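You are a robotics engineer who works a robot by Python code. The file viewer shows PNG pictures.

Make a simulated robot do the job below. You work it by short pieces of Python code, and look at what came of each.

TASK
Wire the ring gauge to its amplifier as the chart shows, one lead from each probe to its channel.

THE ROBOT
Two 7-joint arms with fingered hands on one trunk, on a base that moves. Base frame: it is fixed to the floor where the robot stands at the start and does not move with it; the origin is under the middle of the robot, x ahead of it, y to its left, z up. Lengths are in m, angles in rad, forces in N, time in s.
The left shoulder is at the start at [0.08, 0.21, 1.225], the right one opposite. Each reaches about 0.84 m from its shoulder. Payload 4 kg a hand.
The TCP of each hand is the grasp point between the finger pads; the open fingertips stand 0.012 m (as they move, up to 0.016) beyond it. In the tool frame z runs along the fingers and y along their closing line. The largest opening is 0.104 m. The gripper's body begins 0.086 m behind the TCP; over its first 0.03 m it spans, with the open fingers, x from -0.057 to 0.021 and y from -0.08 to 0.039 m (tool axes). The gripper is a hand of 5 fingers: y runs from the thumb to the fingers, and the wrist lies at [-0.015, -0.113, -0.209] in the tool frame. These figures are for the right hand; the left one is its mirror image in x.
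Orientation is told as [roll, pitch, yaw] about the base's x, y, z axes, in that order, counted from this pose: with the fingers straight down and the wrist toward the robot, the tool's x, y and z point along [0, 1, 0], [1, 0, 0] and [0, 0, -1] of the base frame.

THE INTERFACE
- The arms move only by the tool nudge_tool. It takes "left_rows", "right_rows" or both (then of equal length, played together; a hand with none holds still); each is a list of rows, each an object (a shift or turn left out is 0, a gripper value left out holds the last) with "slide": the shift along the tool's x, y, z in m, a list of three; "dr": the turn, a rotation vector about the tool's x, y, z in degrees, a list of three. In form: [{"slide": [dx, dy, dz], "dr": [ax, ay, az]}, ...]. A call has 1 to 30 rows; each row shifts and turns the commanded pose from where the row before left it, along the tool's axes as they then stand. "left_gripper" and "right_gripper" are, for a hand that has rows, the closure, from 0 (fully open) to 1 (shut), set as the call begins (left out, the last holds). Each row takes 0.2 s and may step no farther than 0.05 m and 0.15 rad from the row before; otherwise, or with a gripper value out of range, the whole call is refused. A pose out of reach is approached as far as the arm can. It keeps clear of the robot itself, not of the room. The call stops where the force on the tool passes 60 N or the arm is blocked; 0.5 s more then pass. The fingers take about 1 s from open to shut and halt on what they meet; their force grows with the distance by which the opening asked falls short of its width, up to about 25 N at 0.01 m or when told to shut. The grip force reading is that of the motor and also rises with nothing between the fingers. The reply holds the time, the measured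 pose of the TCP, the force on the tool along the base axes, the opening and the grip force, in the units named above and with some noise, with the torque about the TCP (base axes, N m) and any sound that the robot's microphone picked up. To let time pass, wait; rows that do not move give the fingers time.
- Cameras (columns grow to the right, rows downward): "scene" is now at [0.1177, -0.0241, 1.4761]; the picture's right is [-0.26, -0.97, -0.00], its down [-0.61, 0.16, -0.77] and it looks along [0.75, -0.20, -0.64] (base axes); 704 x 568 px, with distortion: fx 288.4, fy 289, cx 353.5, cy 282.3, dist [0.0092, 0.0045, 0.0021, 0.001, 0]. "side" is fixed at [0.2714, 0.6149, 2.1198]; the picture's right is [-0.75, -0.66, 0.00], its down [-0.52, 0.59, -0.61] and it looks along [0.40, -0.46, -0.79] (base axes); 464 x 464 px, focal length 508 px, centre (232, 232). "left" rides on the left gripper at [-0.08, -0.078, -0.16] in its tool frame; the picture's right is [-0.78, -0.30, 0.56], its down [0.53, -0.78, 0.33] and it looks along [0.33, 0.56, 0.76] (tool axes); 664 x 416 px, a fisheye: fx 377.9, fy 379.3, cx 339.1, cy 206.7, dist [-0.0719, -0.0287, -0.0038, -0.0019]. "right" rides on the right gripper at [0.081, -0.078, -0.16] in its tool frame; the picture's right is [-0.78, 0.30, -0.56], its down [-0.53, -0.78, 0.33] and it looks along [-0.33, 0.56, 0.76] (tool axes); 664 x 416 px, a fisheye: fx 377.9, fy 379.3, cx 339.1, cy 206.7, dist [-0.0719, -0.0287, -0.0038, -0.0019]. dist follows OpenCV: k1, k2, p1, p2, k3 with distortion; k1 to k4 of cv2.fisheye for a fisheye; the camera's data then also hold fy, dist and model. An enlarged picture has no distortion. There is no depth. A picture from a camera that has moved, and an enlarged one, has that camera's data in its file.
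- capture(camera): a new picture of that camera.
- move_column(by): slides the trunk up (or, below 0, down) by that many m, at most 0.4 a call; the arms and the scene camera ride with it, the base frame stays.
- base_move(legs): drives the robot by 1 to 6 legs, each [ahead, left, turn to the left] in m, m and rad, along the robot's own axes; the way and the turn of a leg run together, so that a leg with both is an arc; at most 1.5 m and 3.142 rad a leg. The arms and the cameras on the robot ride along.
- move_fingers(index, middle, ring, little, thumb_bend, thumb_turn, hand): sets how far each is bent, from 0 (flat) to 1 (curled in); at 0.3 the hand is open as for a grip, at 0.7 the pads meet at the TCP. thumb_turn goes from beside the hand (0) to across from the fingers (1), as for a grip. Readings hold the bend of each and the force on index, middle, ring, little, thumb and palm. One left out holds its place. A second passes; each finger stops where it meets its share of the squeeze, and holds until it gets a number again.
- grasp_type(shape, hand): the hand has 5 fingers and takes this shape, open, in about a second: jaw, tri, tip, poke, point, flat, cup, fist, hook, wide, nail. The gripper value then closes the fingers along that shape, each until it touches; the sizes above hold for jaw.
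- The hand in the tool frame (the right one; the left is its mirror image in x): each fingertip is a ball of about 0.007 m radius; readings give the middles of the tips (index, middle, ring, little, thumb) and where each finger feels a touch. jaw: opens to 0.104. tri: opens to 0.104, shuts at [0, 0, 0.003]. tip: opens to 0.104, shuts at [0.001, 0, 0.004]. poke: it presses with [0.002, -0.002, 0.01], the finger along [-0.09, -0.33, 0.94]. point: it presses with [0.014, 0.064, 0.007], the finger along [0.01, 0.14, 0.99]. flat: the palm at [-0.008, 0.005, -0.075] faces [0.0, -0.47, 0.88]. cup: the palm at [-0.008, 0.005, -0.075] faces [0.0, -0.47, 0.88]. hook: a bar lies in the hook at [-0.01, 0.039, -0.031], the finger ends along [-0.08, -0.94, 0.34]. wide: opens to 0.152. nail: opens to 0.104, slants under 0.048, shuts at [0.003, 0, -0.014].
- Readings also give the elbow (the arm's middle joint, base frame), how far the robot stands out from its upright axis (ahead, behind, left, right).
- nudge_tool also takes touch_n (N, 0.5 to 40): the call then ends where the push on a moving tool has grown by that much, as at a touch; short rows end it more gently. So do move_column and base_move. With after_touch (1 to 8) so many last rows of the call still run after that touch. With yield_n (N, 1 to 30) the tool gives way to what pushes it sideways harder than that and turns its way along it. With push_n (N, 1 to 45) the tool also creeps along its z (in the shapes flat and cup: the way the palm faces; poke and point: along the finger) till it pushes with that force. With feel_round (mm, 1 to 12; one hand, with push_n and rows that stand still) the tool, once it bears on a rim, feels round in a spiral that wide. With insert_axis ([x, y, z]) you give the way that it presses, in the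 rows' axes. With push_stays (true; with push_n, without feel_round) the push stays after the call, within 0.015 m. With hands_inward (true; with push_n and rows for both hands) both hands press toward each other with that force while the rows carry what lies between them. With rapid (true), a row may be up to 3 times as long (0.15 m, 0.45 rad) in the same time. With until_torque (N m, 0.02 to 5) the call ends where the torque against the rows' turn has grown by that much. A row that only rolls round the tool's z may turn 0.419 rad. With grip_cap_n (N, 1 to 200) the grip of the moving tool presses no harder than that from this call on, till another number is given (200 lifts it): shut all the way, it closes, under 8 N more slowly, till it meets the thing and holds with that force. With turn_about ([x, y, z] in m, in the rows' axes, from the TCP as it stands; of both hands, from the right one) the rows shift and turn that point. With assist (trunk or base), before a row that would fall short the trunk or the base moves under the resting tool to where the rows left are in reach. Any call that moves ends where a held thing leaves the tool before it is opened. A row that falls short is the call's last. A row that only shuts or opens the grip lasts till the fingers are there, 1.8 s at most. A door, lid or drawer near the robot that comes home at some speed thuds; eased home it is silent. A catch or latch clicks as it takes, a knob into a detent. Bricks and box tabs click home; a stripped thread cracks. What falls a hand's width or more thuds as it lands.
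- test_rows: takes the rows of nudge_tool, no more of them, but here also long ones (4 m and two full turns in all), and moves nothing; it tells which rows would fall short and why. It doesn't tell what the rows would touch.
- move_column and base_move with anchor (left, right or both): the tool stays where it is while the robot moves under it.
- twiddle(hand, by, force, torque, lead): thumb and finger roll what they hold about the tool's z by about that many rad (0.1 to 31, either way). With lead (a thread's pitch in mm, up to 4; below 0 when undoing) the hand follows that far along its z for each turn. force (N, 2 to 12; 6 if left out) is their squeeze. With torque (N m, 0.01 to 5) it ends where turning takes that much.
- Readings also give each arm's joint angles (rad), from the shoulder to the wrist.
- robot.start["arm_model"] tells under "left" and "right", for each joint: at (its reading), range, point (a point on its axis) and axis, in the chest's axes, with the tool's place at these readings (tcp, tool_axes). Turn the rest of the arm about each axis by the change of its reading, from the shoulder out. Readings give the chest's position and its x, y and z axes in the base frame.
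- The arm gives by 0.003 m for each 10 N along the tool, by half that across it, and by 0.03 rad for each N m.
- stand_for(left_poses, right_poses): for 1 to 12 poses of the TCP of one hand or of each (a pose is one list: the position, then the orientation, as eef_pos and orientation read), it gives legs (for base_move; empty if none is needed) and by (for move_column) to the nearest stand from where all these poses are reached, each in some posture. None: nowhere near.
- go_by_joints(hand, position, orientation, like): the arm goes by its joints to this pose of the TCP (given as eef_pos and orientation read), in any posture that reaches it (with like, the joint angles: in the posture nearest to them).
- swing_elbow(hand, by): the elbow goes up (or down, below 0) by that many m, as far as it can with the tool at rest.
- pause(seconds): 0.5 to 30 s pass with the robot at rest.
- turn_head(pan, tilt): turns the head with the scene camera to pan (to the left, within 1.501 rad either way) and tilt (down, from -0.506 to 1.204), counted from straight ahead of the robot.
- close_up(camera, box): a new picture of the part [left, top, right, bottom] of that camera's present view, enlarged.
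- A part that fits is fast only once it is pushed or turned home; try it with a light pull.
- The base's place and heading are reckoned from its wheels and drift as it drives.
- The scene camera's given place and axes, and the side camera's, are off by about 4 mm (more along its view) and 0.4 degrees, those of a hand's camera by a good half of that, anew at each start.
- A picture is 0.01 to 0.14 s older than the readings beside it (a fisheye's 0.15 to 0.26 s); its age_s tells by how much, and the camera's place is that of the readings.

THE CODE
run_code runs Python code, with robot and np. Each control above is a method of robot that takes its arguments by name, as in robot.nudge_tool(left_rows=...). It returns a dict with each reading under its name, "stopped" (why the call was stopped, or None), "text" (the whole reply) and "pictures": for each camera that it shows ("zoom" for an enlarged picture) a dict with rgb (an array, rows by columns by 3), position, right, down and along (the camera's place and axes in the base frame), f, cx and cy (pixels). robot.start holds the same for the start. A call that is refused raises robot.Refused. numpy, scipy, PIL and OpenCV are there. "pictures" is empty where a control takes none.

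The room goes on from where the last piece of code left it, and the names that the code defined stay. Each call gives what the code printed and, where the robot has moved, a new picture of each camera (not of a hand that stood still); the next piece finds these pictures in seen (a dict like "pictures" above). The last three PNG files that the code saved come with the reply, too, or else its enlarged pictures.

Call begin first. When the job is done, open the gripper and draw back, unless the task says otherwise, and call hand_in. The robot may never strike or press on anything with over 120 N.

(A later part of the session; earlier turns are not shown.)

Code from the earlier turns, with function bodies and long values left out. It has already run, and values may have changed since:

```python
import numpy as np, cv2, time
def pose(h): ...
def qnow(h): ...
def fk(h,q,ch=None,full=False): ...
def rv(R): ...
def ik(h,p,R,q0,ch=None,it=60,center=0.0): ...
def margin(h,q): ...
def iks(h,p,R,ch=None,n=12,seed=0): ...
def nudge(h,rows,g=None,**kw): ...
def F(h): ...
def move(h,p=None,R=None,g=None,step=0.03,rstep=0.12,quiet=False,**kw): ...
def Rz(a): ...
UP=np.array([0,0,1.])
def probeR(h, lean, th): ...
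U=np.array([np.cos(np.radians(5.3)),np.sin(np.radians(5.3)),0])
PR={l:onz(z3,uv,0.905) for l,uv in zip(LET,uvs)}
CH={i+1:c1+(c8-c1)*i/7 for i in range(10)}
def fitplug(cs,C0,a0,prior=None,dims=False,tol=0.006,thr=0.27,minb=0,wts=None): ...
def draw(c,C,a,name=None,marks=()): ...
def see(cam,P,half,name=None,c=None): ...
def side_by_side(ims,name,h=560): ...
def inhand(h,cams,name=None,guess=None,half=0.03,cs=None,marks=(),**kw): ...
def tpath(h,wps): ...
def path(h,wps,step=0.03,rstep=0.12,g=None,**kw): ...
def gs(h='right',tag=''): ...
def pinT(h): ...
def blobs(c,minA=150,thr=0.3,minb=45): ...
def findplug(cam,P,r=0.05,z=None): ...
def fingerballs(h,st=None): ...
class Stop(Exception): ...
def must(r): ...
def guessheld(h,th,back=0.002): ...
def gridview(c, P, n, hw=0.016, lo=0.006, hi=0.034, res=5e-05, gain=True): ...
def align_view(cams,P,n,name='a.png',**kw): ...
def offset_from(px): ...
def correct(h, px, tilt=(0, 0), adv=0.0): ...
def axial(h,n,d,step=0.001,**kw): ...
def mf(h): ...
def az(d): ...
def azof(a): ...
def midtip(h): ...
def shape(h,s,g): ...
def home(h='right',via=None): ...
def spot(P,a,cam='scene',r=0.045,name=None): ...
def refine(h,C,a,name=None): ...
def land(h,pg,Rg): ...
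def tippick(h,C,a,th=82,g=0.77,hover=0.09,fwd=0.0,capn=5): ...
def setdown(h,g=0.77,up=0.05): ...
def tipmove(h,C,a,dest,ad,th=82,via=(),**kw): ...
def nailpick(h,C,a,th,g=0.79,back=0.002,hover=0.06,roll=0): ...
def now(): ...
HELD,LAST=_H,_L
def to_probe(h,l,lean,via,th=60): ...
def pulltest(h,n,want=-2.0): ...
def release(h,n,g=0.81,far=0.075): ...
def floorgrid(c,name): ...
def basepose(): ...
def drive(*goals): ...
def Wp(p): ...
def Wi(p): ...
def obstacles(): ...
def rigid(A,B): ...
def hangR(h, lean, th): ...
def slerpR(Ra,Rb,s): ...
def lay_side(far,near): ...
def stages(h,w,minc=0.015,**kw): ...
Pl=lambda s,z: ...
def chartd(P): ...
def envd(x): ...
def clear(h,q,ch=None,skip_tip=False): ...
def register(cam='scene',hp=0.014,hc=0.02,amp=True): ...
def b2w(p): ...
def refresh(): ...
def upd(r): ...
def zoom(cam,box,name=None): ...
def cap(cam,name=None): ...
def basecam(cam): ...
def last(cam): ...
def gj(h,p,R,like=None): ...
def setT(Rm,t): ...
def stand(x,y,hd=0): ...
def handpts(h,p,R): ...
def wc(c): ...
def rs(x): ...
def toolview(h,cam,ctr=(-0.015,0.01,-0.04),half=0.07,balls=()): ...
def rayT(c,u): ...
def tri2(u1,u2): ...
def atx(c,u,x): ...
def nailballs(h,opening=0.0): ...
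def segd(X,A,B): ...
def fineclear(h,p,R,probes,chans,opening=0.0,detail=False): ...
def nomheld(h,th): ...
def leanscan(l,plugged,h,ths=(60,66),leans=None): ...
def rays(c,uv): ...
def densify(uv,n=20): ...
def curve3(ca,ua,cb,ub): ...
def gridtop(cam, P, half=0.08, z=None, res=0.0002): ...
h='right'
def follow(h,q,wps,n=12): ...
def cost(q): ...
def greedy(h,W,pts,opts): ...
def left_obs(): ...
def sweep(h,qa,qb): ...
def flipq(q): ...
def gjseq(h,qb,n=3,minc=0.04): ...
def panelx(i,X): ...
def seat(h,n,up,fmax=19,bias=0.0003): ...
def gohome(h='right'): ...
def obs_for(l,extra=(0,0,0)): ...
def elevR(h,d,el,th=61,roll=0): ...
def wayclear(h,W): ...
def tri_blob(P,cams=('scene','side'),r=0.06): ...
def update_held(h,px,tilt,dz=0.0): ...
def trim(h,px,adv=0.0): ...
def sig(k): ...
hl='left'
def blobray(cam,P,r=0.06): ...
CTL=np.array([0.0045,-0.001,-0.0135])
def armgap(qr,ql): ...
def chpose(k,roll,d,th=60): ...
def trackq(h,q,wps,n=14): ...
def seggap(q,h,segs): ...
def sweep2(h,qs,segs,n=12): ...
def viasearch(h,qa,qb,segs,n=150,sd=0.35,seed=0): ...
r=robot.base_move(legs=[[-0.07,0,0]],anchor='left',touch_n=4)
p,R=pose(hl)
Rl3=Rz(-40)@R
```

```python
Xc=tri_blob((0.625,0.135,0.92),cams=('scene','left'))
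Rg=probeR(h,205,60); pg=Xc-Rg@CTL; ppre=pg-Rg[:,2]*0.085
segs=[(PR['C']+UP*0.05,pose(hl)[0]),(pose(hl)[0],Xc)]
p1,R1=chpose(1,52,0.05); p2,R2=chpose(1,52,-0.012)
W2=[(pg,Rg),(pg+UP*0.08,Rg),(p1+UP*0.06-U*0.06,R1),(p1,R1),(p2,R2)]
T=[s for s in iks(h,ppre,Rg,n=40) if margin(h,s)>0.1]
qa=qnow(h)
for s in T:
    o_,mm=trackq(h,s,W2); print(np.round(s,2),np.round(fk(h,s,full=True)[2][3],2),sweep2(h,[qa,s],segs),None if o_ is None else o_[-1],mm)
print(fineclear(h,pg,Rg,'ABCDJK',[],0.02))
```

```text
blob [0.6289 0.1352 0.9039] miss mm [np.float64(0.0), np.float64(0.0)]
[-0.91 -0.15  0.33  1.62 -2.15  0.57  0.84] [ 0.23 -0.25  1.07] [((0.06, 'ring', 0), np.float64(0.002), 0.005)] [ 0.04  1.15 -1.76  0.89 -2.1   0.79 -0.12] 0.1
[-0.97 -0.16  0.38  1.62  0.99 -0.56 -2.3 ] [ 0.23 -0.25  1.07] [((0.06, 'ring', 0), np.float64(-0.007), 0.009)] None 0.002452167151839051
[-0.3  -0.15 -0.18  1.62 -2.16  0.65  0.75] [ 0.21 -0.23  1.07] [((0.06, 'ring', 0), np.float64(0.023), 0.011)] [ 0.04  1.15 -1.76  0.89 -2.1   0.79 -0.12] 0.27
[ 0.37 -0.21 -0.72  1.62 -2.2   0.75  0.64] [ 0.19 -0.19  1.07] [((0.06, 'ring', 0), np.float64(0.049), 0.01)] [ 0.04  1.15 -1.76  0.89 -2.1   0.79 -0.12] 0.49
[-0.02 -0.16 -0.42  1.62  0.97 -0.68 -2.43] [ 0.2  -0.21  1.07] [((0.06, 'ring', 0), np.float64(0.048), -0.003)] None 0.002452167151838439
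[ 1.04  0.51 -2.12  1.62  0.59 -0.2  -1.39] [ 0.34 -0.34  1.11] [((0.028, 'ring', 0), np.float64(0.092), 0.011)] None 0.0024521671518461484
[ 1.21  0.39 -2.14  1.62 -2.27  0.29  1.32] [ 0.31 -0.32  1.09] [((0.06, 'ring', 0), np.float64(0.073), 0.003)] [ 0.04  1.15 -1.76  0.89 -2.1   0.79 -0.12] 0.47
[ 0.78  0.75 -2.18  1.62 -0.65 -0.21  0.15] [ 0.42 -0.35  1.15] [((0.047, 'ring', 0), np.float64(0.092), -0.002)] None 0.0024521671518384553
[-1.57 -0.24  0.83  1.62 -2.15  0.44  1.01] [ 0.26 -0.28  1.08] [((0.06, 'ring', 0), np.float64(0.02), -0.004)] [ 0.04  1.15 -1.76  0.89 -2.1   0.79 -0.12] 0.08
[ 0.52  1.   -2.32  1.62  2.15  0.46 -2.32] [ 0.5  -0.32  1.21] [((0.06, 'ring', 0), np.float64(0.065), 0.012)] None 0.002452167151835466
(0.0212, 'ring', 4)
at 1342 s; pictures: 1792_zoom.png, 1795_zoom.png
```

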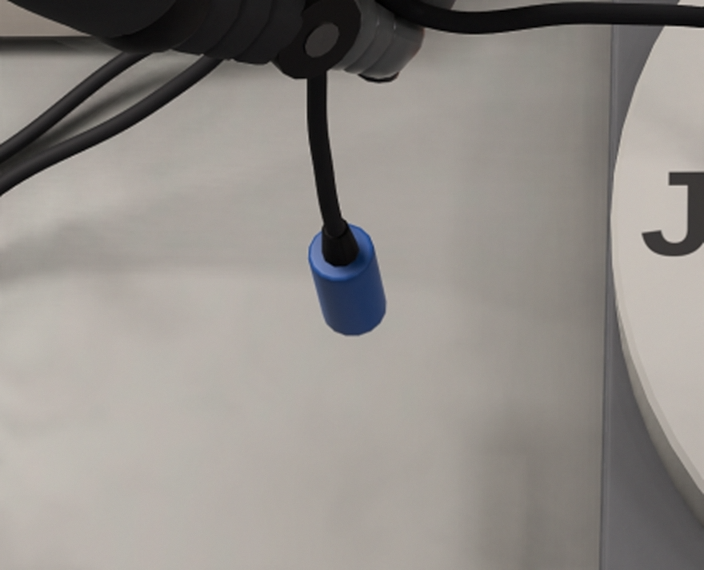

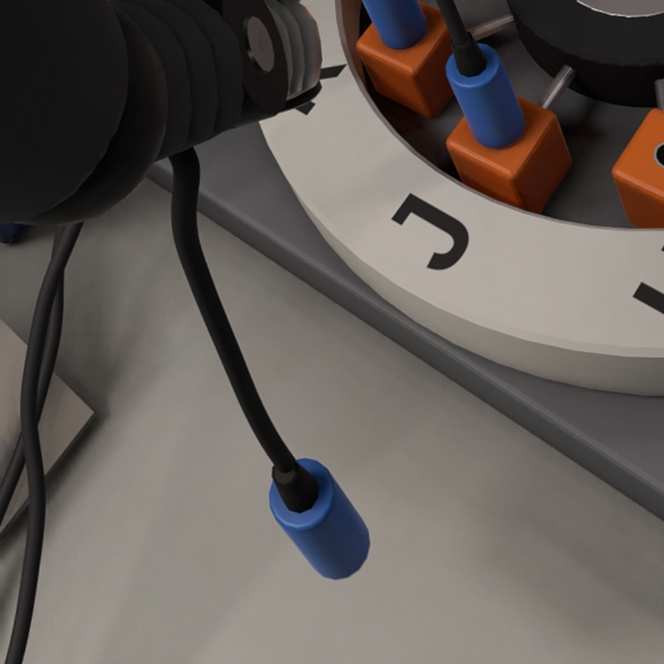

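```python
for Pv in ([0.52,0.03,0.99],[0.54,-0.05,1.0]):
  Pv=np.array(Pv)
  for s in iks(h,Pv,Rg,n=40):
    if s[5]>0 and margin(h,s)>0.1:
        o_,mm=trackq(h,s,[(ppre,Rg),(pg,Rg)]); print(Pv,np.round(s,2),np.round(fk(h,s,full=True)[2][3],2),sweep2(h,[qa,s],segs),None if o_ is None else o_[-1],mm)
```

```text
[0.52 0.03 0.99] [ 0.19 -0.48 -0.27  1.97 -2.14  1.03  0.52] [ 0.11 -0.19  1.11] [((0.089, 'ring', 0), np.float64(0.083), 0.049)] [-0.11  0.12 -0.42  1.24 -1.95  0.56  0.59] 0.62
[0.52 0.03 0.99] [-0.41 -0.45  0.08  1.97 -2.07  0.8   0.69] [ 0.14 -0.27  1.1 ] [((0.089, 'ring', 0), np.float64(0.065), 0.041)] [-0.48  0.11  0.01  1.24 -1.99  0.6   0.56] 0.62
[0.52 0.03 0.99] [-0.81 -0.49  0.32  1.97 -2.04  0.63  0.82] [ 0.16 -0.32  1.11] [((0.089, 'ring', 0), np.float64(0.057), 0.041)] [-0.63  0.11  0.18  1.24 -2.    0.61  0.55] 0.62
[ 0.54 -0.05  1.  ] [ 0.23 -0.4   0.01  1.98 -1.99  1.34  0.45] [ 0.13 -0.18  1.1 ] [((0.095, 'ring', 0), np.float64(0.148), 0.106)] [-0.21  0.12 -0.3   1.24 -1.96  0.57  0.58] 0.6
[ 0.54 -0.05  1.  ] [-0.52 -0.48  0.48  1.98 -1.82  1.03  0.56] [ 0.13 -0.28  1.11] [((0.095, 'ring', 0), np.float64(0.131), 0.088)] [-0.61  0.11  0.15  1.24 -2.    0.61  0.55] 0.6
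[ 0.54 -0.05  1.  ] [-0.82 -0.58  0.62  1.98 -1.73  0.85  0.61] [ 0.15 -0.33  1.12] [((0.095, 'ring', 0), np.float64(0.12), 0.081)] [-0.67  0.11  0.22  1.24 -2.    0.62  0.55] 0.6
[ 0.54 -0.05  1.  ] [ 1.53  1.05 -2.45  1.98 -0.82  0.15  0.17] [ 0.29 -0.47  1.23] [((0.095, 'ring', 0), np.float64(0.175), 0.091)] [ 0.52  0.63 -1.83  1.24 -0.57  0.02  0.  ] 0.12
at 1342 s; pictures: none, as the robot has not moved
```

```python
Pv=np.array([0.52,0.03,0.99])
qb,e=ik(h,Pv,Rg,np.array([-0.41,-0.45,0.08,1.97,-2.07,0.8,0.69]))
gjseq(h,qb,n=4)
shape(h,'nail',0.74); gs(h)
print(tpath(h,[(ppre,Rg),(pg,Rg)]))
path(h,[(ppre,Rg),(pg-Rg[:,2]*0.045,Rg)],step=0.015)
basecam('right'); basecam('left'); basecam('scene')
cs=[see(c_,Xc,0.035) for c_ in ('right','left','scene')]
o=fitplug(cs,Xc,-UP,thr=0.22); print(o)
side_by_side([draw(c_,o[0],o[1]) for c_ in cs],'v.png')
```

```text
sweep (0.089, 'ring', 0) 0.068
right gj [ 0.7514 -0.2415  1.1148] q [ 1.22  0.5  -1.1   1.89  0.53 -0.96 -0.46] elbow [ 0.307 -0.332  1.099] stop None
right gj [ 0.7836 -0.1982  1.2049] q [ 0.67  0.16 -0.7   1.92 -0.35 -0.4  -0.09] elbow [ 0.285 -0.227  1.064] stop None
right gj [ 0.7049 -0.0515  1.1969] q [ 0.   -0.15 -0.19  1.95 -1.2   0.19  0.3 ] elbow [ 0.204 -0.21   1.069] stop None
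right gj [0.5189 0.0303 0.9889] q [-0.39 -0.46  0.06  1.98 -2.07  0.79  0.68] elbow [ 0.133 -0.268  1.104] stop None
 gap 0.0271 f [0.0, 0.1, 0.0, 0.0, 0.0, 0.0] tips [ 0.003   0.02   -0.0147] [ 0.0013 -0.0212 -0.0155] touch None 
every row is in reach
right at [0.6061 0.1246 0.9238] err mm 1.1 F [-0.17 -0.42  0.8 ] gap 0.0271 q [-0.42 -0.03 -0.07  1.46 -2.1   0.61  0.7 ] stop: None
(array([0.6261, 0.138 , 0.916 ]), array([ 0.2912,  0.1722, -0.941 ]), [(188, 0.26), (206, 0.17), (121, 0.47)])
at 1353 s; pictures: scene, right, side, v.png
```

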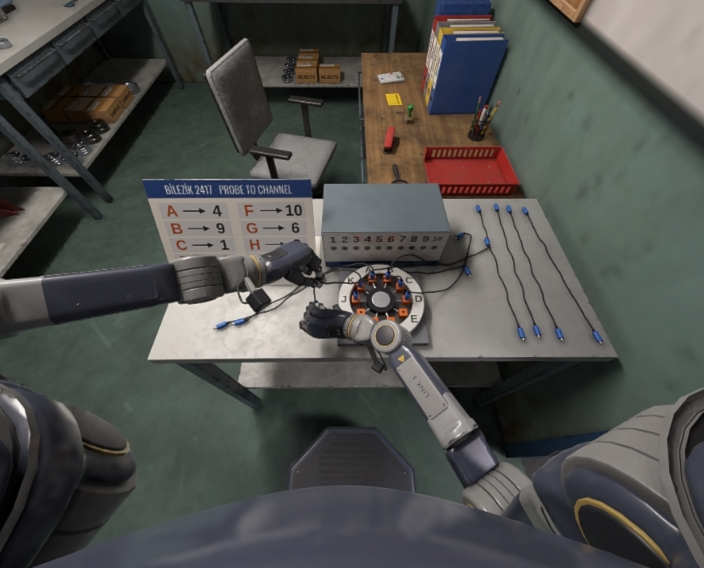

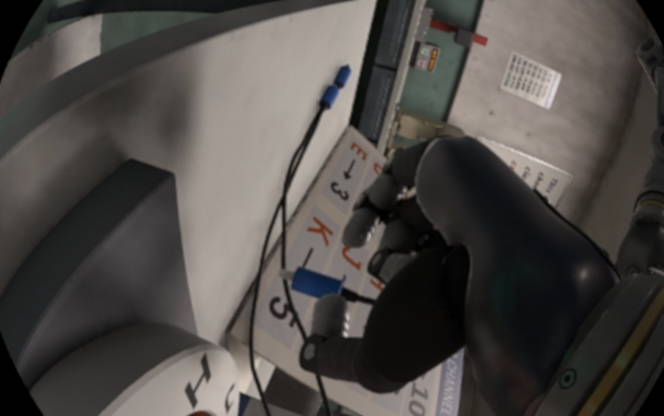

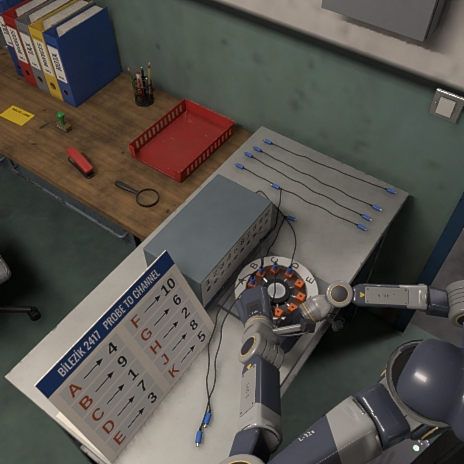

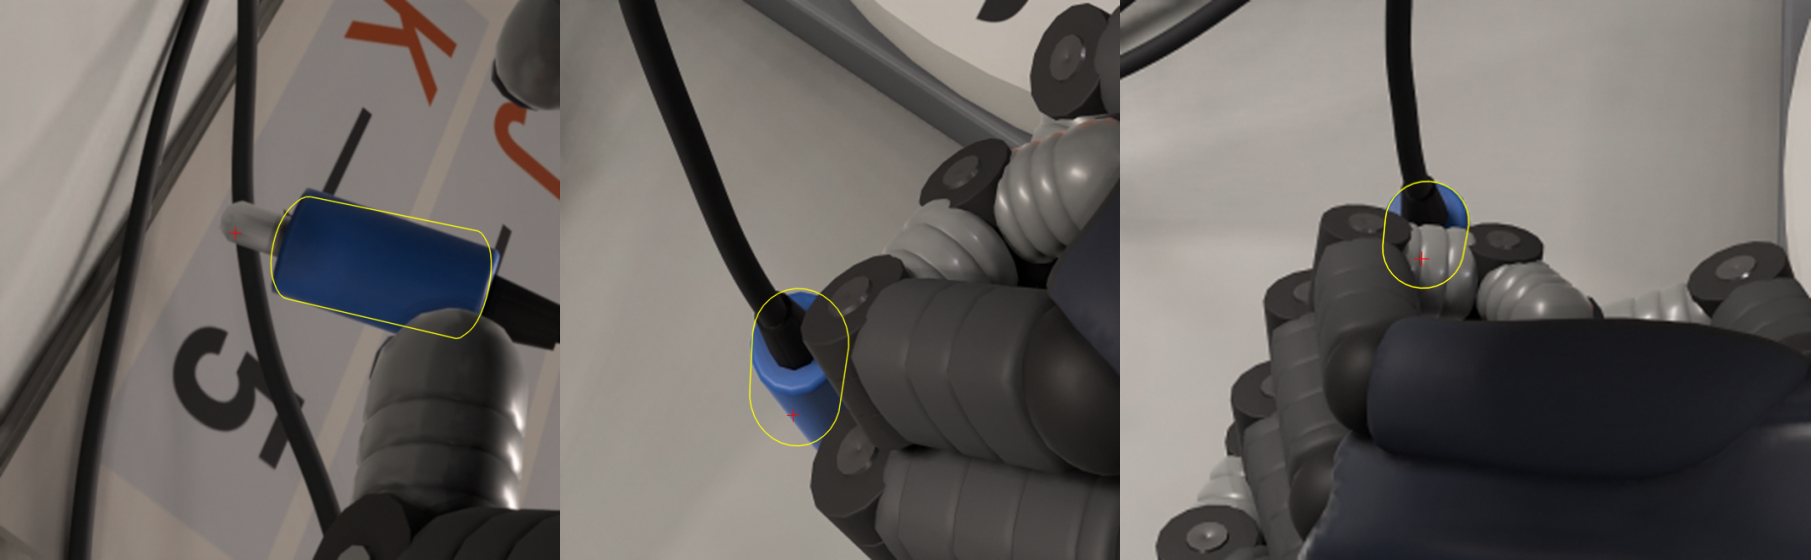

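```python
path(h,[(pg-Rg[:,2]*0.085,Rg)],step=0.015)
upd(robot.pause(seconds=1))
basecam('right'); basecam('left'); basecam('scene')
cs=[see(c_,Xc,0.035) for c_ in ('right','left','scene')]
o=fitplug(cs[:2],Xc+UP*0.005,-UP,thr=0.22); print(o)
side_by_side([draw(c_,o[0],o[1]) for c_ in cs],'v.png')
```

```text
right at [0.5734 0.1118 0.9429] err mm 1.5 F [-0.24 -0.72 -0.4 ] gap 0.0271 q [-0.43 -0.15 -0.08  1.63 -2.17  0.62  0.78] stop: None
(array([0.624 , 0.1363, 0.9168]), array([-0.1506,  0.0163, -0.9885]), [(184, 0.33), (206, 0.32)])
at 1356 s; pictures: scene, right, side, v.png
```

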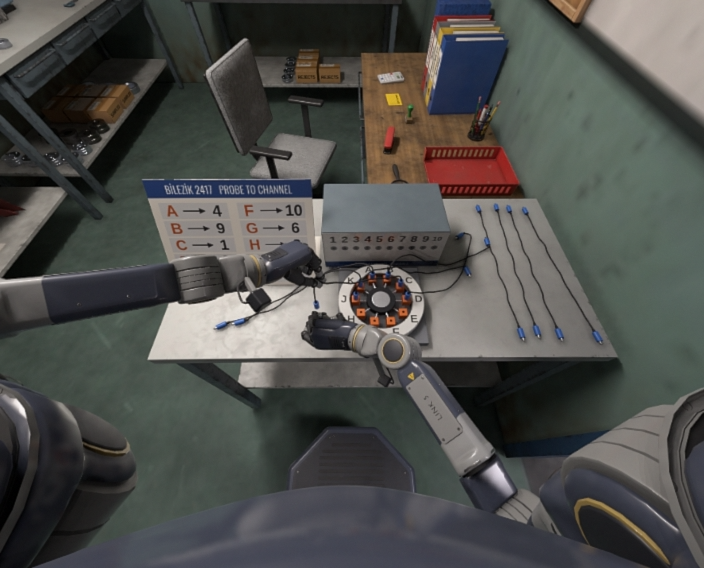

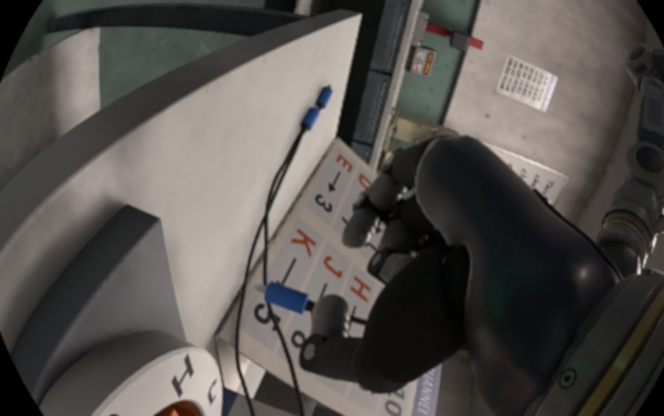

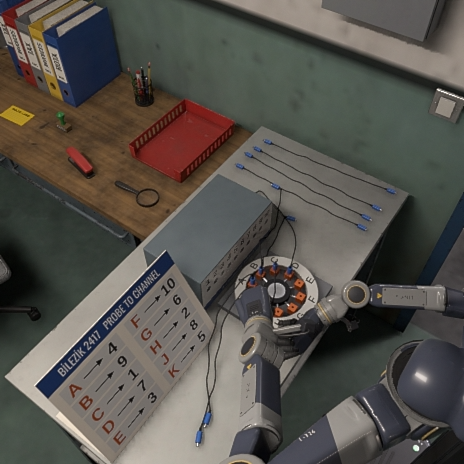

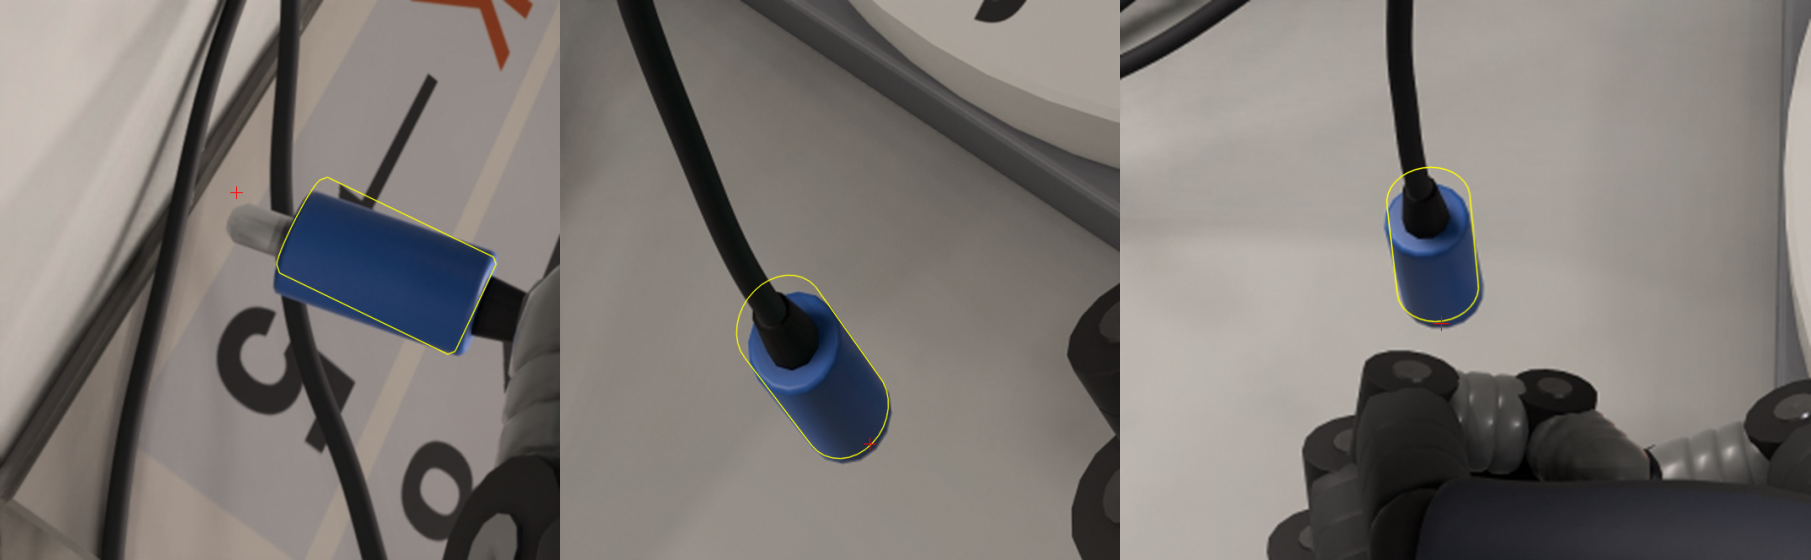

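```python
def vert(C,a): return np.array([a[0],a[1]])*300
o=fitplug(cs,np.array([0.6245,0.136,0.915]),-UP,thr=0.22,prior=vert,wts=[1,0.6,0.4]); print(o)
Xc=o[0].copy()
Rg=probeR(h,205,63); pg=Xc-Rg@np.array([0.004,-0.0006,-0.0175])
path(h,[(pg-Rg[:,2]*0.05,Rg),(pg,Rg)],step=0.006)
upd(robot.pause(seconds=1))
basecam('right'); basecam('left'); basecam('scene')
cs=[see(c_,Xc,0.035) for c_ in ('right','left','scene')]
side_by_side([draw(c_,Xc,-UP) for c_ in cs],'v.png'); gs(h)
```

```text
(array([0.6254, 0.1363, 0.9168]), array([-0.0002, -0.0002, -1.    ]), [(184, 0.9), (206, 0.29), (239, 0.09)])
right at [0.6418 0.1468 0.911 ] err mm 3.1 F [ 0.84  0.77 -0.1 ] gap 0.0271 q [-0.42  0.09 -0.08  1.27 -1.93  0.55  0.5 ] stop: None
 gap 0.0271 f [0.1, 0.0, 0.1, 0.0, 0.0, 0.0] tips [ 0.003   0.02   -0.0147] [ 0.0013 -0.0212 -0.0155] touch None
at 1360 s; pictures: scene, right, side, v.png
```

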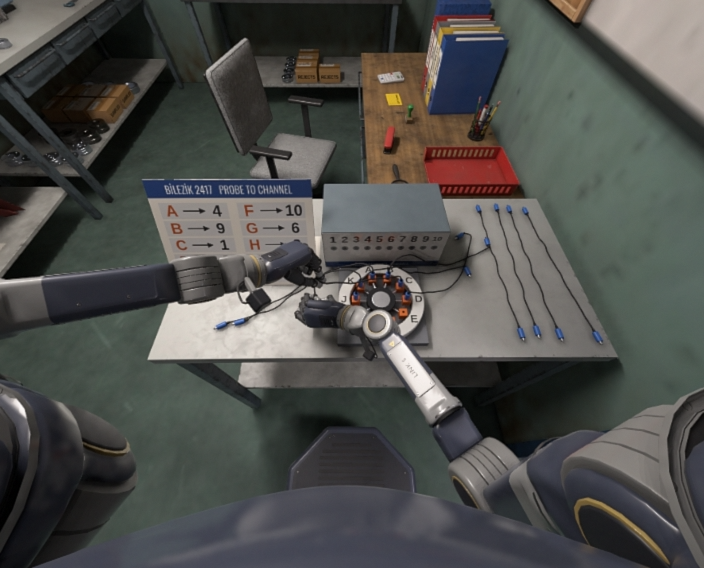

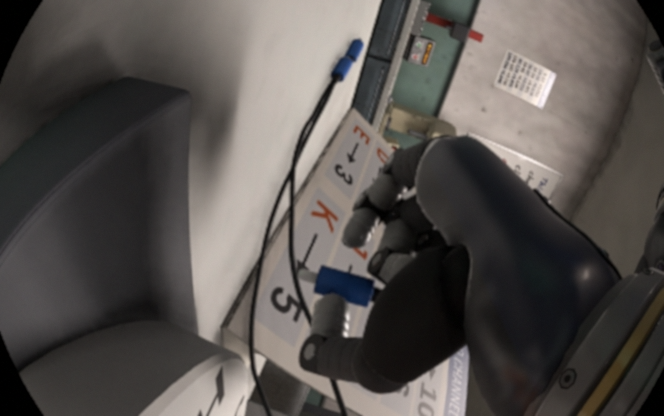

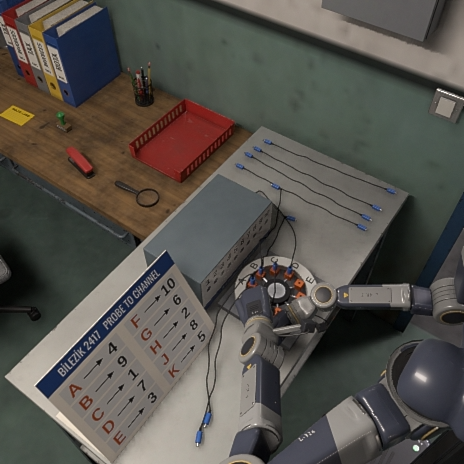

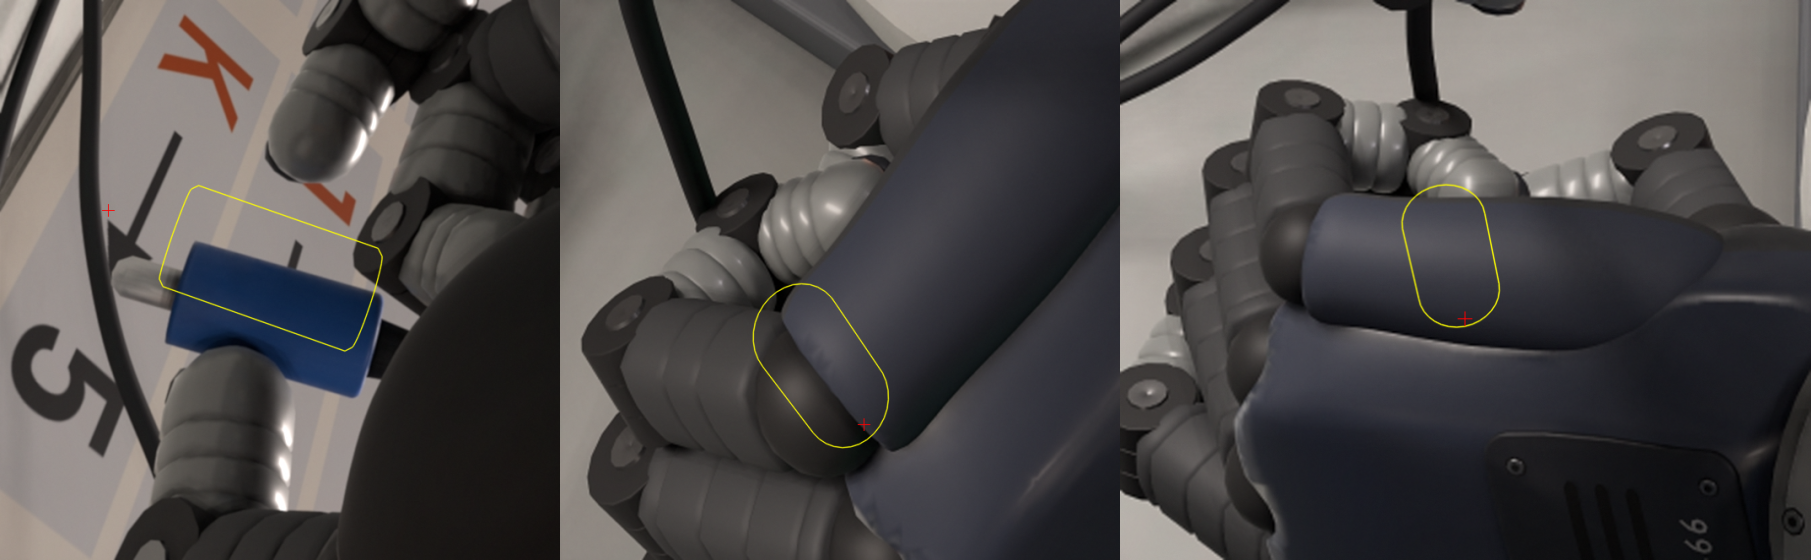

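```python
c=cs[0]
p,R=pose(h)
best=[]
for dw in (0,0.005,0.01):
    o=fitplug([c],Xc+az(25)*dw-az(115)*(0.005-dw/2),-UP,thr=0.22,prior=vert,tol=0.008); print(o, 'tool',R.T@(o[0]-p))
side_by_side([draw(c,o[0],o[1])],'v.png')
B=nailballs(h,0.027); print(type(B), np.round(B[0],4) if isinstance(B,tuple) else B)
```

```text
(array([0.634 , 0.1368, 0.9194]), array([ 0.0006, -0.0005, -1.    ]), [(168, 0.53)]) tool [-0.0045 -0.0053 -0.0122]
(array([0.634 , 0.1368, 0.9194]), array([ 0.0006, -0.0005, -1.    ]), [(168, 0.53)]) tool [-0.0045 -0.0053 -0.0122]
(array([0.634 , 0.1368, 0.9194]), array([ 0.0006, -0.0005, -1.    ]), [(168, 0.52)]) tool [-0.0045 -0.0053 -0.0122]
<class 'numpy.ndarray'> [[ 0.007   0.037  -0.082   0.009   0.    ]
 [ 0.0067  0.0412 -0.0668  0.0088  0.    ]
 [ 0.0063  0.0455 -0.0512  0.0087  0.    ]
 [ 0.006   0.0497 -0.036   0.0085  0.    ]
 [ 0.0057  0.0463 -0.0291  0.0083  0.    ]
 [ 0.0053  0.0426 -0.0219  0.0082  0.    ]
 [ 0.005   0.0391 -0.015   0.008   0.    ]
 [ 0.0048  0.0343 -0.0148  0.0077  0.    ]
 [ 0.0047  0.0293 -0.0146  0.0073  0.    ]
 [ 0.0045  0.0245 -0.0144  0.007   0.    ]
 [-0.01    0.036  -0.08    0.009   1.    ]
 [-0.01    0.0334 -0.0635  0.0088  1.    ]
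 [-0.01    0.0306 -0.0465  0.0087  1.    ]
 [-0.01    0.028  -0.03    0.0085  1.    ]
 [-0.0097  0.0191 -0.0297  0.0083  1.    ]
 [-0.0093  0.0099 -0.0293  0.0082  1.    ]
 [-0.009   0.001  -0.029   0.008   1.    ]
 [-0.0087 -0.0007 -0.0349  0.0077  1.    ]
 [-0.0083 -0.0024 -0.0411  0.0073  1.    ]
 [-0.008  -0.004  -0.047   0.007   1.    ]
 [-0.026   0.028  -0.08    0.009   2.    ]
 [-0.026   0.0254 -0.0648  0.0088  2.    ]
 [-0.026   0.0226 -0.0492  0.0087  2.    ]
 [-0.026   0.02   -0.034   0.0085  2.    ]
 [-0.0257  0.0121 -0.035   0.0083  2.    ]
 [-0.0253  0.0039 -0.036   0.0082  2.    ]
 [-0.025  -0.004  -0.037   0.008   2.    ]
 [-0.025  -0.005  -0.0429  0.0077  2.    ]
 [-0.025  -0.006  -0.0491  0.0073  2.    ]
 [-0.025  -0.007  -0.055   0.007   2.    ]
 [-0.044   0.017  -0.08    0.009   3.    ]
 [-0.0437  0.0157 -0.0681  0.0087  3.    ]
 [-0.0433  0.0143 -0.0559  0.0083  3.    ]
 [-0.043   0.013  -0.044   0.008   3.    ]
 [-0.0407  0.0071 -0.0447  0.0077  3.    ]
 [-0.0383  0.0009 -0.0453  0.0073  3.    ]
 [-0.036  -0.005  -0.046   0.007   3.    ]
 [-0.036  -0.006  -0.0513  0.007   3.    ]
 [-0.036  -0.007  -0.0567  0.007   3.    ]
 [-0.036  -0.008  -0.062   0.007   3.    ]
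 [-0.005  -0.04   -0.1     0.016   4.    ]
 [-0.0033 -0.0439 -0.0842  0.014   4.    ]
 [-0.0016 -0.0479 -0.0678  0.012   4.    ]
 [ 0.     -0.0517 -0.052   0.01    4.    ]
 [ 0.0007 -0.0492 -0.0421  0.0095  4.    ]
 [ 0.0013 -0.0467 -0.0319  0.009   4.    ]
 [ 0.002  -0.0442 -0.022   0.0085  4.    ]
 [ 0.0022 -0.0377 -0.0199  0.008   4.    ]
 [ 0.0025 -0.031  -0.0176  0.0075  4.    ]
 [ 0.0027 -0.0245 -0.0155  0.007   4.    ]
 [-0.04    0.005  -0.105   0.018   5.    ]
 [-0.015   0.015  -0.1     0.022   5.    ]
 [ 0.003   0.01   -0.1     0.02    5.    ]
 [-0.018  -0.03   -0.135   0.038   5.    ]
 [ 0.081  -0.078  -0.16    0.024   5.    ]
 [-0.015  -0.113  -0.209   0.05    5.    ]]
at 1360 s; pictures: v.png
```

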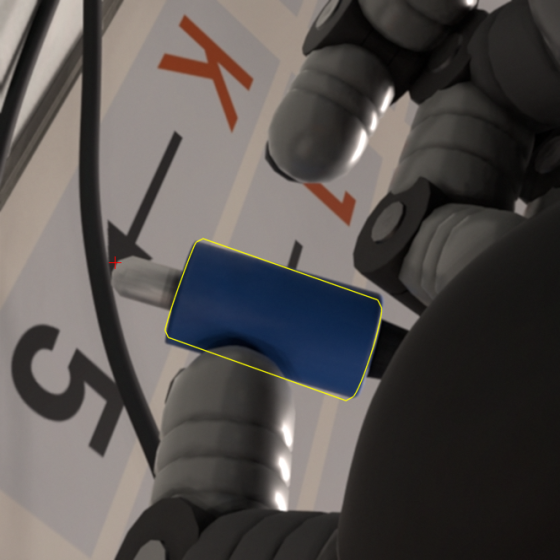

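```python
print('Xc in tool',R.T@(Xc-p), np.degrees(rv(R.T@Rg)))
Rg=probeR(h,205,62); pg=Xc-Rg@np.array([0.0045,-0.0006,-0.012])
move(h,pg,Rg,step=0.003)
move(h,pg,Rg,step=0.003)
upd(robot.pause(seconds=1.5))
basecam('right'); p,R=pose(h)
c=see('right',Xc,0.035)
o=fitplug([c],Xc,-UP,thr=0.22,prior=vert,tol=0.008); print(o, 'tool',R.T@(o[0]-p),'Xc tool',R.T@(Xc-p))
side_by_side([draw(c,Xc,-UP),draw(c,o[0],o[1])],'v.png')
```

```text
Xc in tool [ 0.0015 -0.0021 -0.0182] [-0.0424  0.1972  0.0427]
right at [0.6379 0.1427 0.9164] err mm 1.9 deg 0.2 F [1.39 0.12 0.5 ] stop: None
right at [0.6374 0.1426 0.9147] err mm 1.0 deg 0.2 F [0.17 0.32 0.7 ] stop: None
(array([0.6294, 0.1334, 0.9177]), array([ 0.0006, -0.0005, -1.    ]), [(174, 0.59)]) tool [ 0.0026 -0.0049 -0.0113] Xc tool [ 0.0045 -0.0007 -0.013 ]
at 1364 s; pictures: scene, right, side, v.png
```

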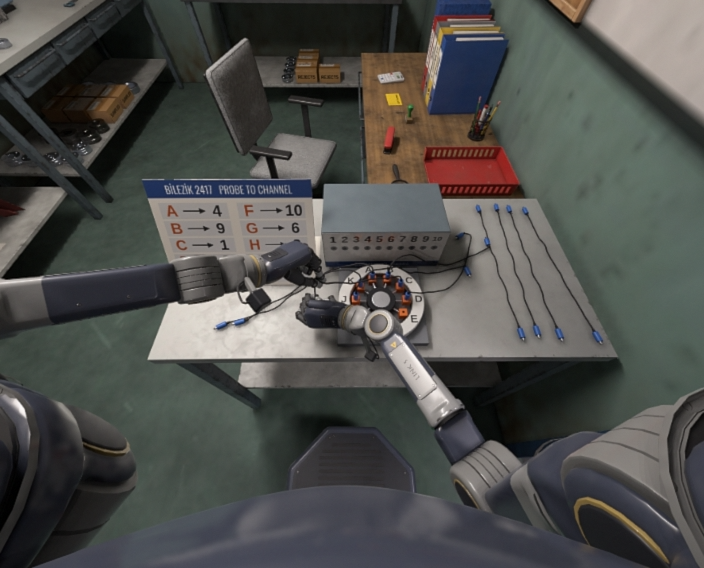

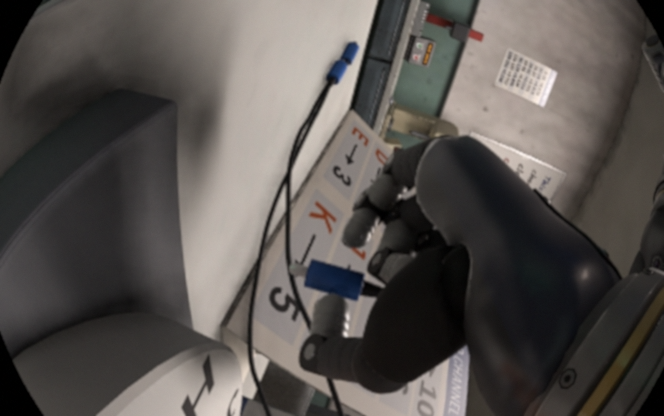

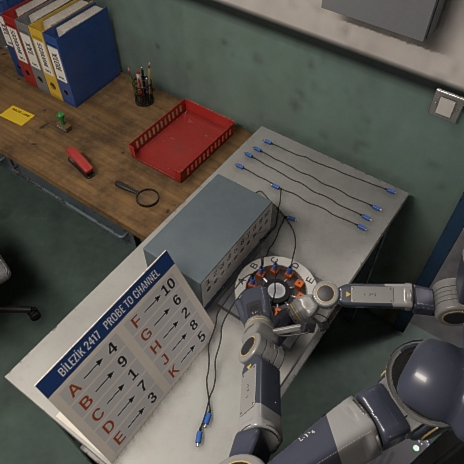

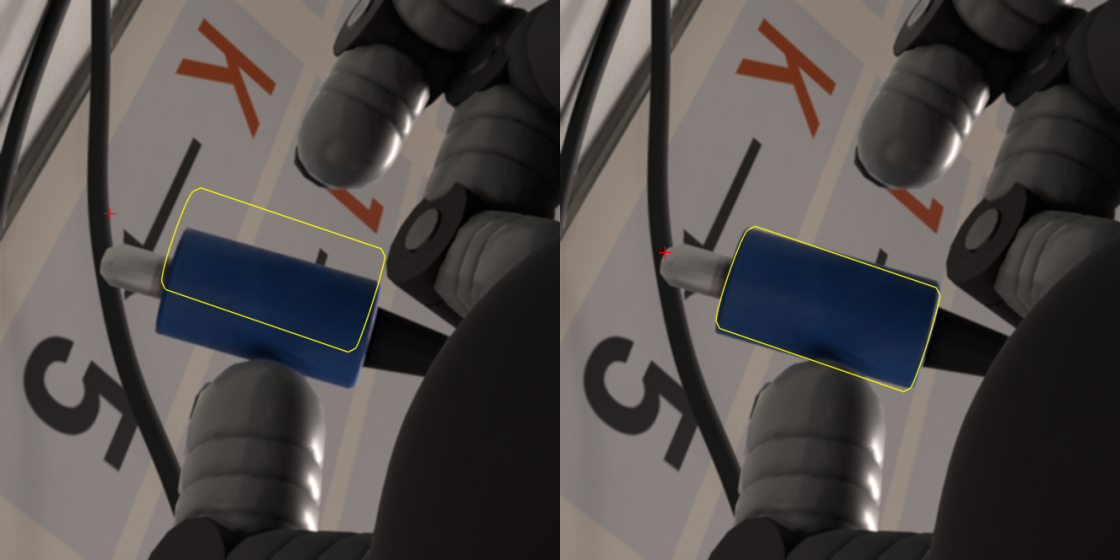

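```python
nudge(h,[{'slide':[-0.001,-0.003,0.0]},{},{}])
nudge(h,[{}]*6,g=1.0,grip_cap_n=5); gs(h,'shut')
nudge(h,[{}]*4,g=1.0,grip_cap_n=12); gs(h,'12')
HELD[h]=nomheld(h,62); basecam('right')
inhand(h,['right'],'v.png')
```

```text
shut gap 0.0072 f [3.4, 0.0, 0.0, 0.0, 3.3, 0.0] tips [ 0.0045  0.0103 -0.0126] [ 0.0031 -0.014  -0.015 ] touch [[0.0014, 0.0053, -0.0104], None, None, None, [0.0009, -0.0087, -0.011]] 
12 gap 0.0062 f [5.9, 0.1, 0.0, 0.1, 5.9, 0.0] tips [ 0.0026  0.0089 -0.013 ] [ 0.003  -0.0143 -0.0142] touch [[0.0, 0.0048, -0.0091], None, None, None, [0.0007, -0.0084, -0.0097]] 
in hand [ 0.003  -0.002  -0.0075] [0.8575 0.0005 0.5145] theta 59.0 [(108, 0.65)] offs mm [array([0., 0., 0.])]
at 1368 s; pictures: scene, right, side, v.png
```

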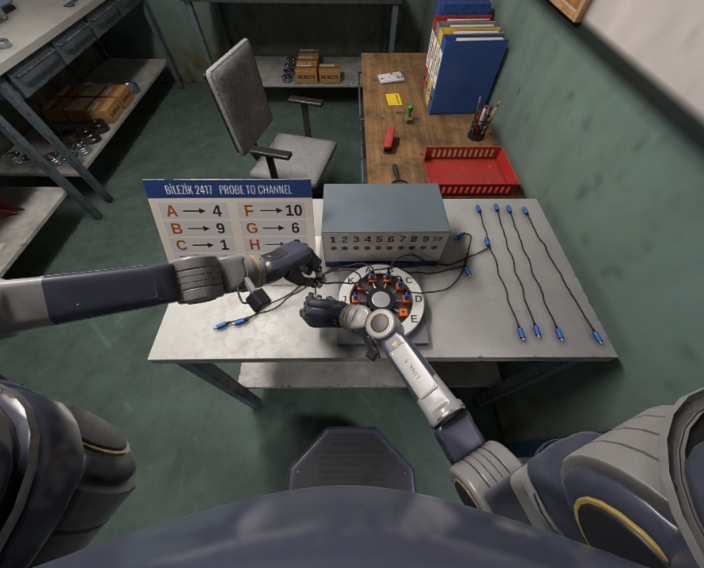

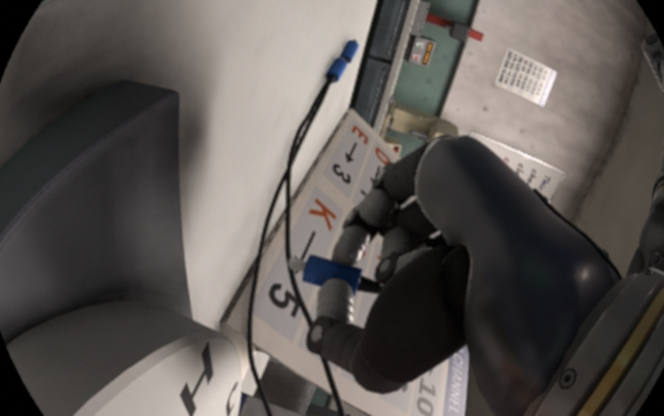

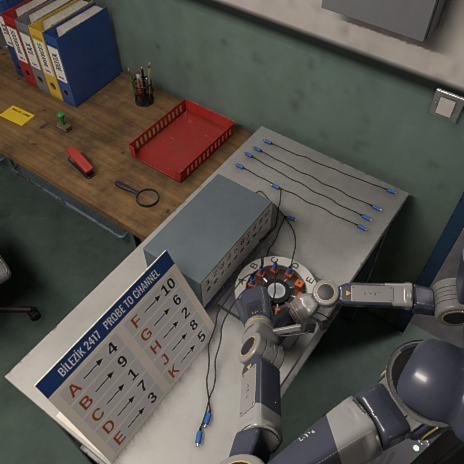

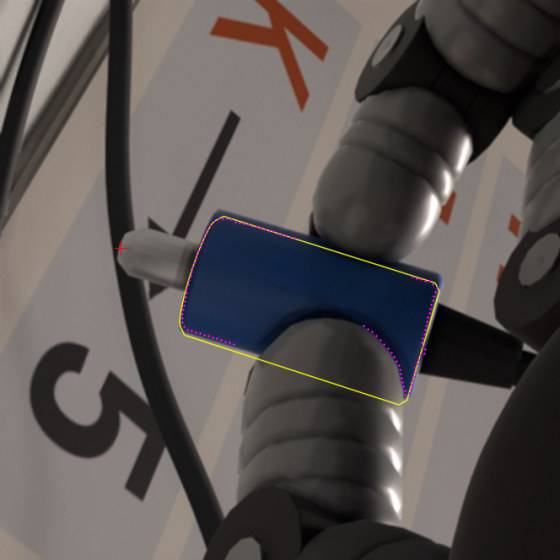

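```python
nudge(h,[{}]*3,g=0.74)
p,R=pose(h)
Rg=probeR(h,183,66); pg=Xc-Rg@np.array([0.0045,-0.0006,-0.014])
print(tpath(h,[(p-R[:,2]*0.035,R),(pg-Rg[:,2]*0.035,Rg),(pg,Rg)]), fineclear(h,pg,Rg,'ABCDJK',[],0.027))
path(h,[(p-R[:,2]*0.035,R),(pg-Rg[:,2]*0.04,Rg)],step=0.008,rstep=0.06)
upd(robot.pause(seconds=2))
basecam('right'); basecam('left'); basecam('scene')
cs=[see(c_,Xc,0.035) for c_ in ('right','left','scene')]
o=fitplug(cs[:1],Xc,-UP,thr=0.2,prior=vert); print(o)
side_by_side([draw(c_,Xc,-UP) for c_ in cs],'v.png')
```

```text
every row is in reach (0.0304, 'ring', 4)
right at [0.6038 0.1363 0.9312] err mm 0.8 F [0.79 0.17 0.6 ] gap 0.0274 q [ 0.87 -0.44 -1.19  1.45 -2.33  0.26  0.52] stop: None
(array([0.6229, 0.1325, 0.9162]), array([ 0.0004, -0.0008, -1.    ]), [(172, 0.73)])
at 1379 s; pictures: scene, right, side, v.png
```

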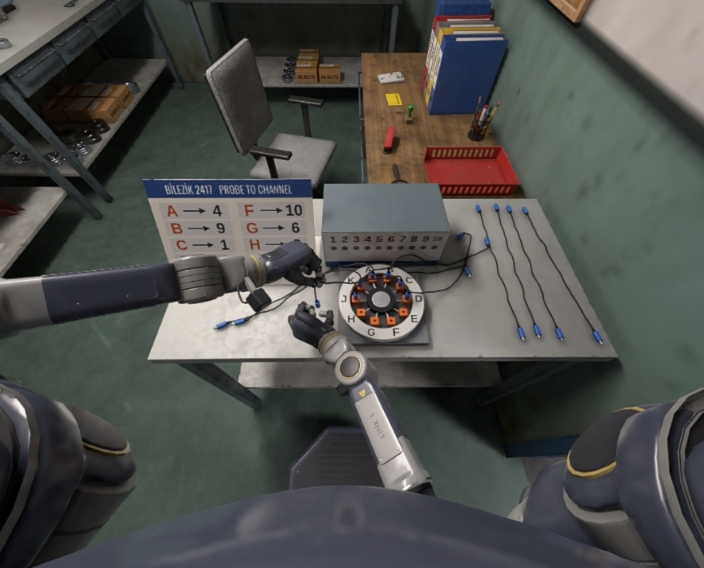

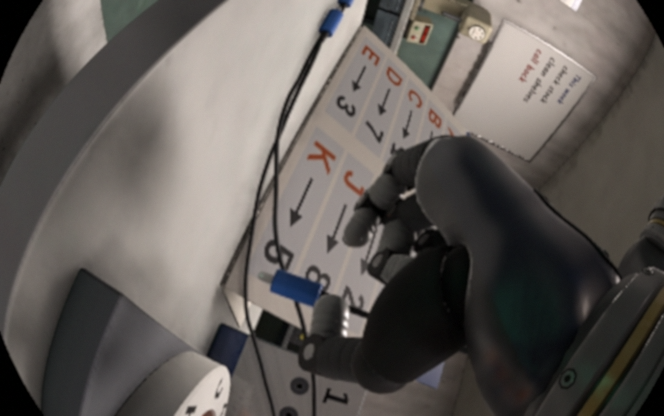

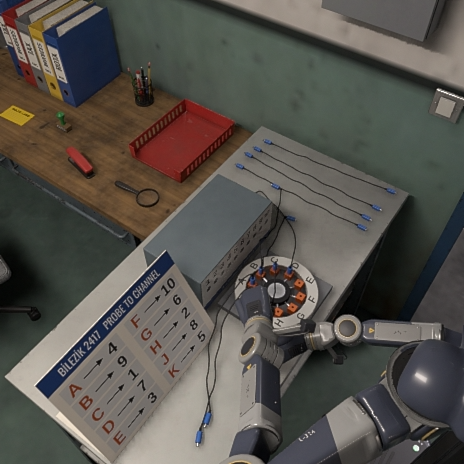

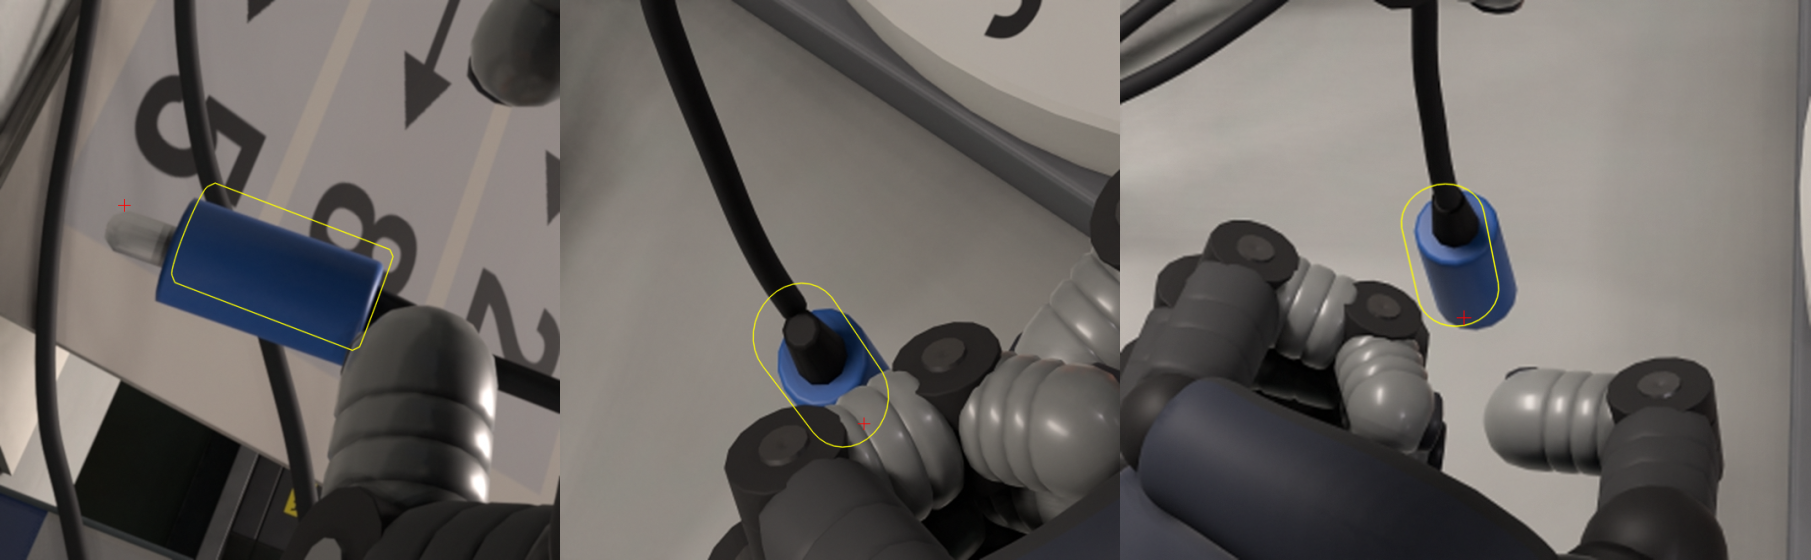

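```python
o=fitplug([cs[0],cs[2]],np.array([0.6235,0.1335,0.9155]),-UP,thr=0.2,prior=vert,wts=[1,0.6]); print(o)
Xc=o[0].copy(); pg=Xc-Rg@np.array([0.0045,-0.0006,-0.0145])
move(h,pg,Rg,step=0.005); move(h,pg,Rg,step=0.003)
upd(robot.pause(seconds=1.5))
basecam('right'); p,R=pose(h)
c=see('right',Xc,0.035)
o=fitplug([c],Xc,-UP,thr=0.2,prior=vert,tol=0.008); print(o, 'tool',R.T@(o[0]-p),'Xc tool',R.T@(Xc-p))
side_by_side([draw(c,Xc,-UP),draw(c,o[0],o[1])],'v.png')
```

```text
(array([0.6255, 0.1336, 0.9159]), array([ 0.0005, -0.0011, -1.    ]), [(172, 0.8), (231, 0.29)])
right at [0.6402 0.1352 0.9139] err mm 0.5 deg 0.4 F [ 0.32 -0.17 -0.9 ] stop: None
right at [0.64   0.1353 0.9141] err mm 0.7 deg 0.2 F [-1.01  0.11 -1.2 ] stop: None
(array([0.6256, 0.1329, 0.9169]), array([ 0.0003, -0.0006, -1.    ]), [(168, 0.74)]) tool [ 0.0034 -0.0016 -0.0144] Xc tool [ 0.0044 -0.0009 -0.014 ]
at 1383 s; pictures: scene, right, side, v.png
```

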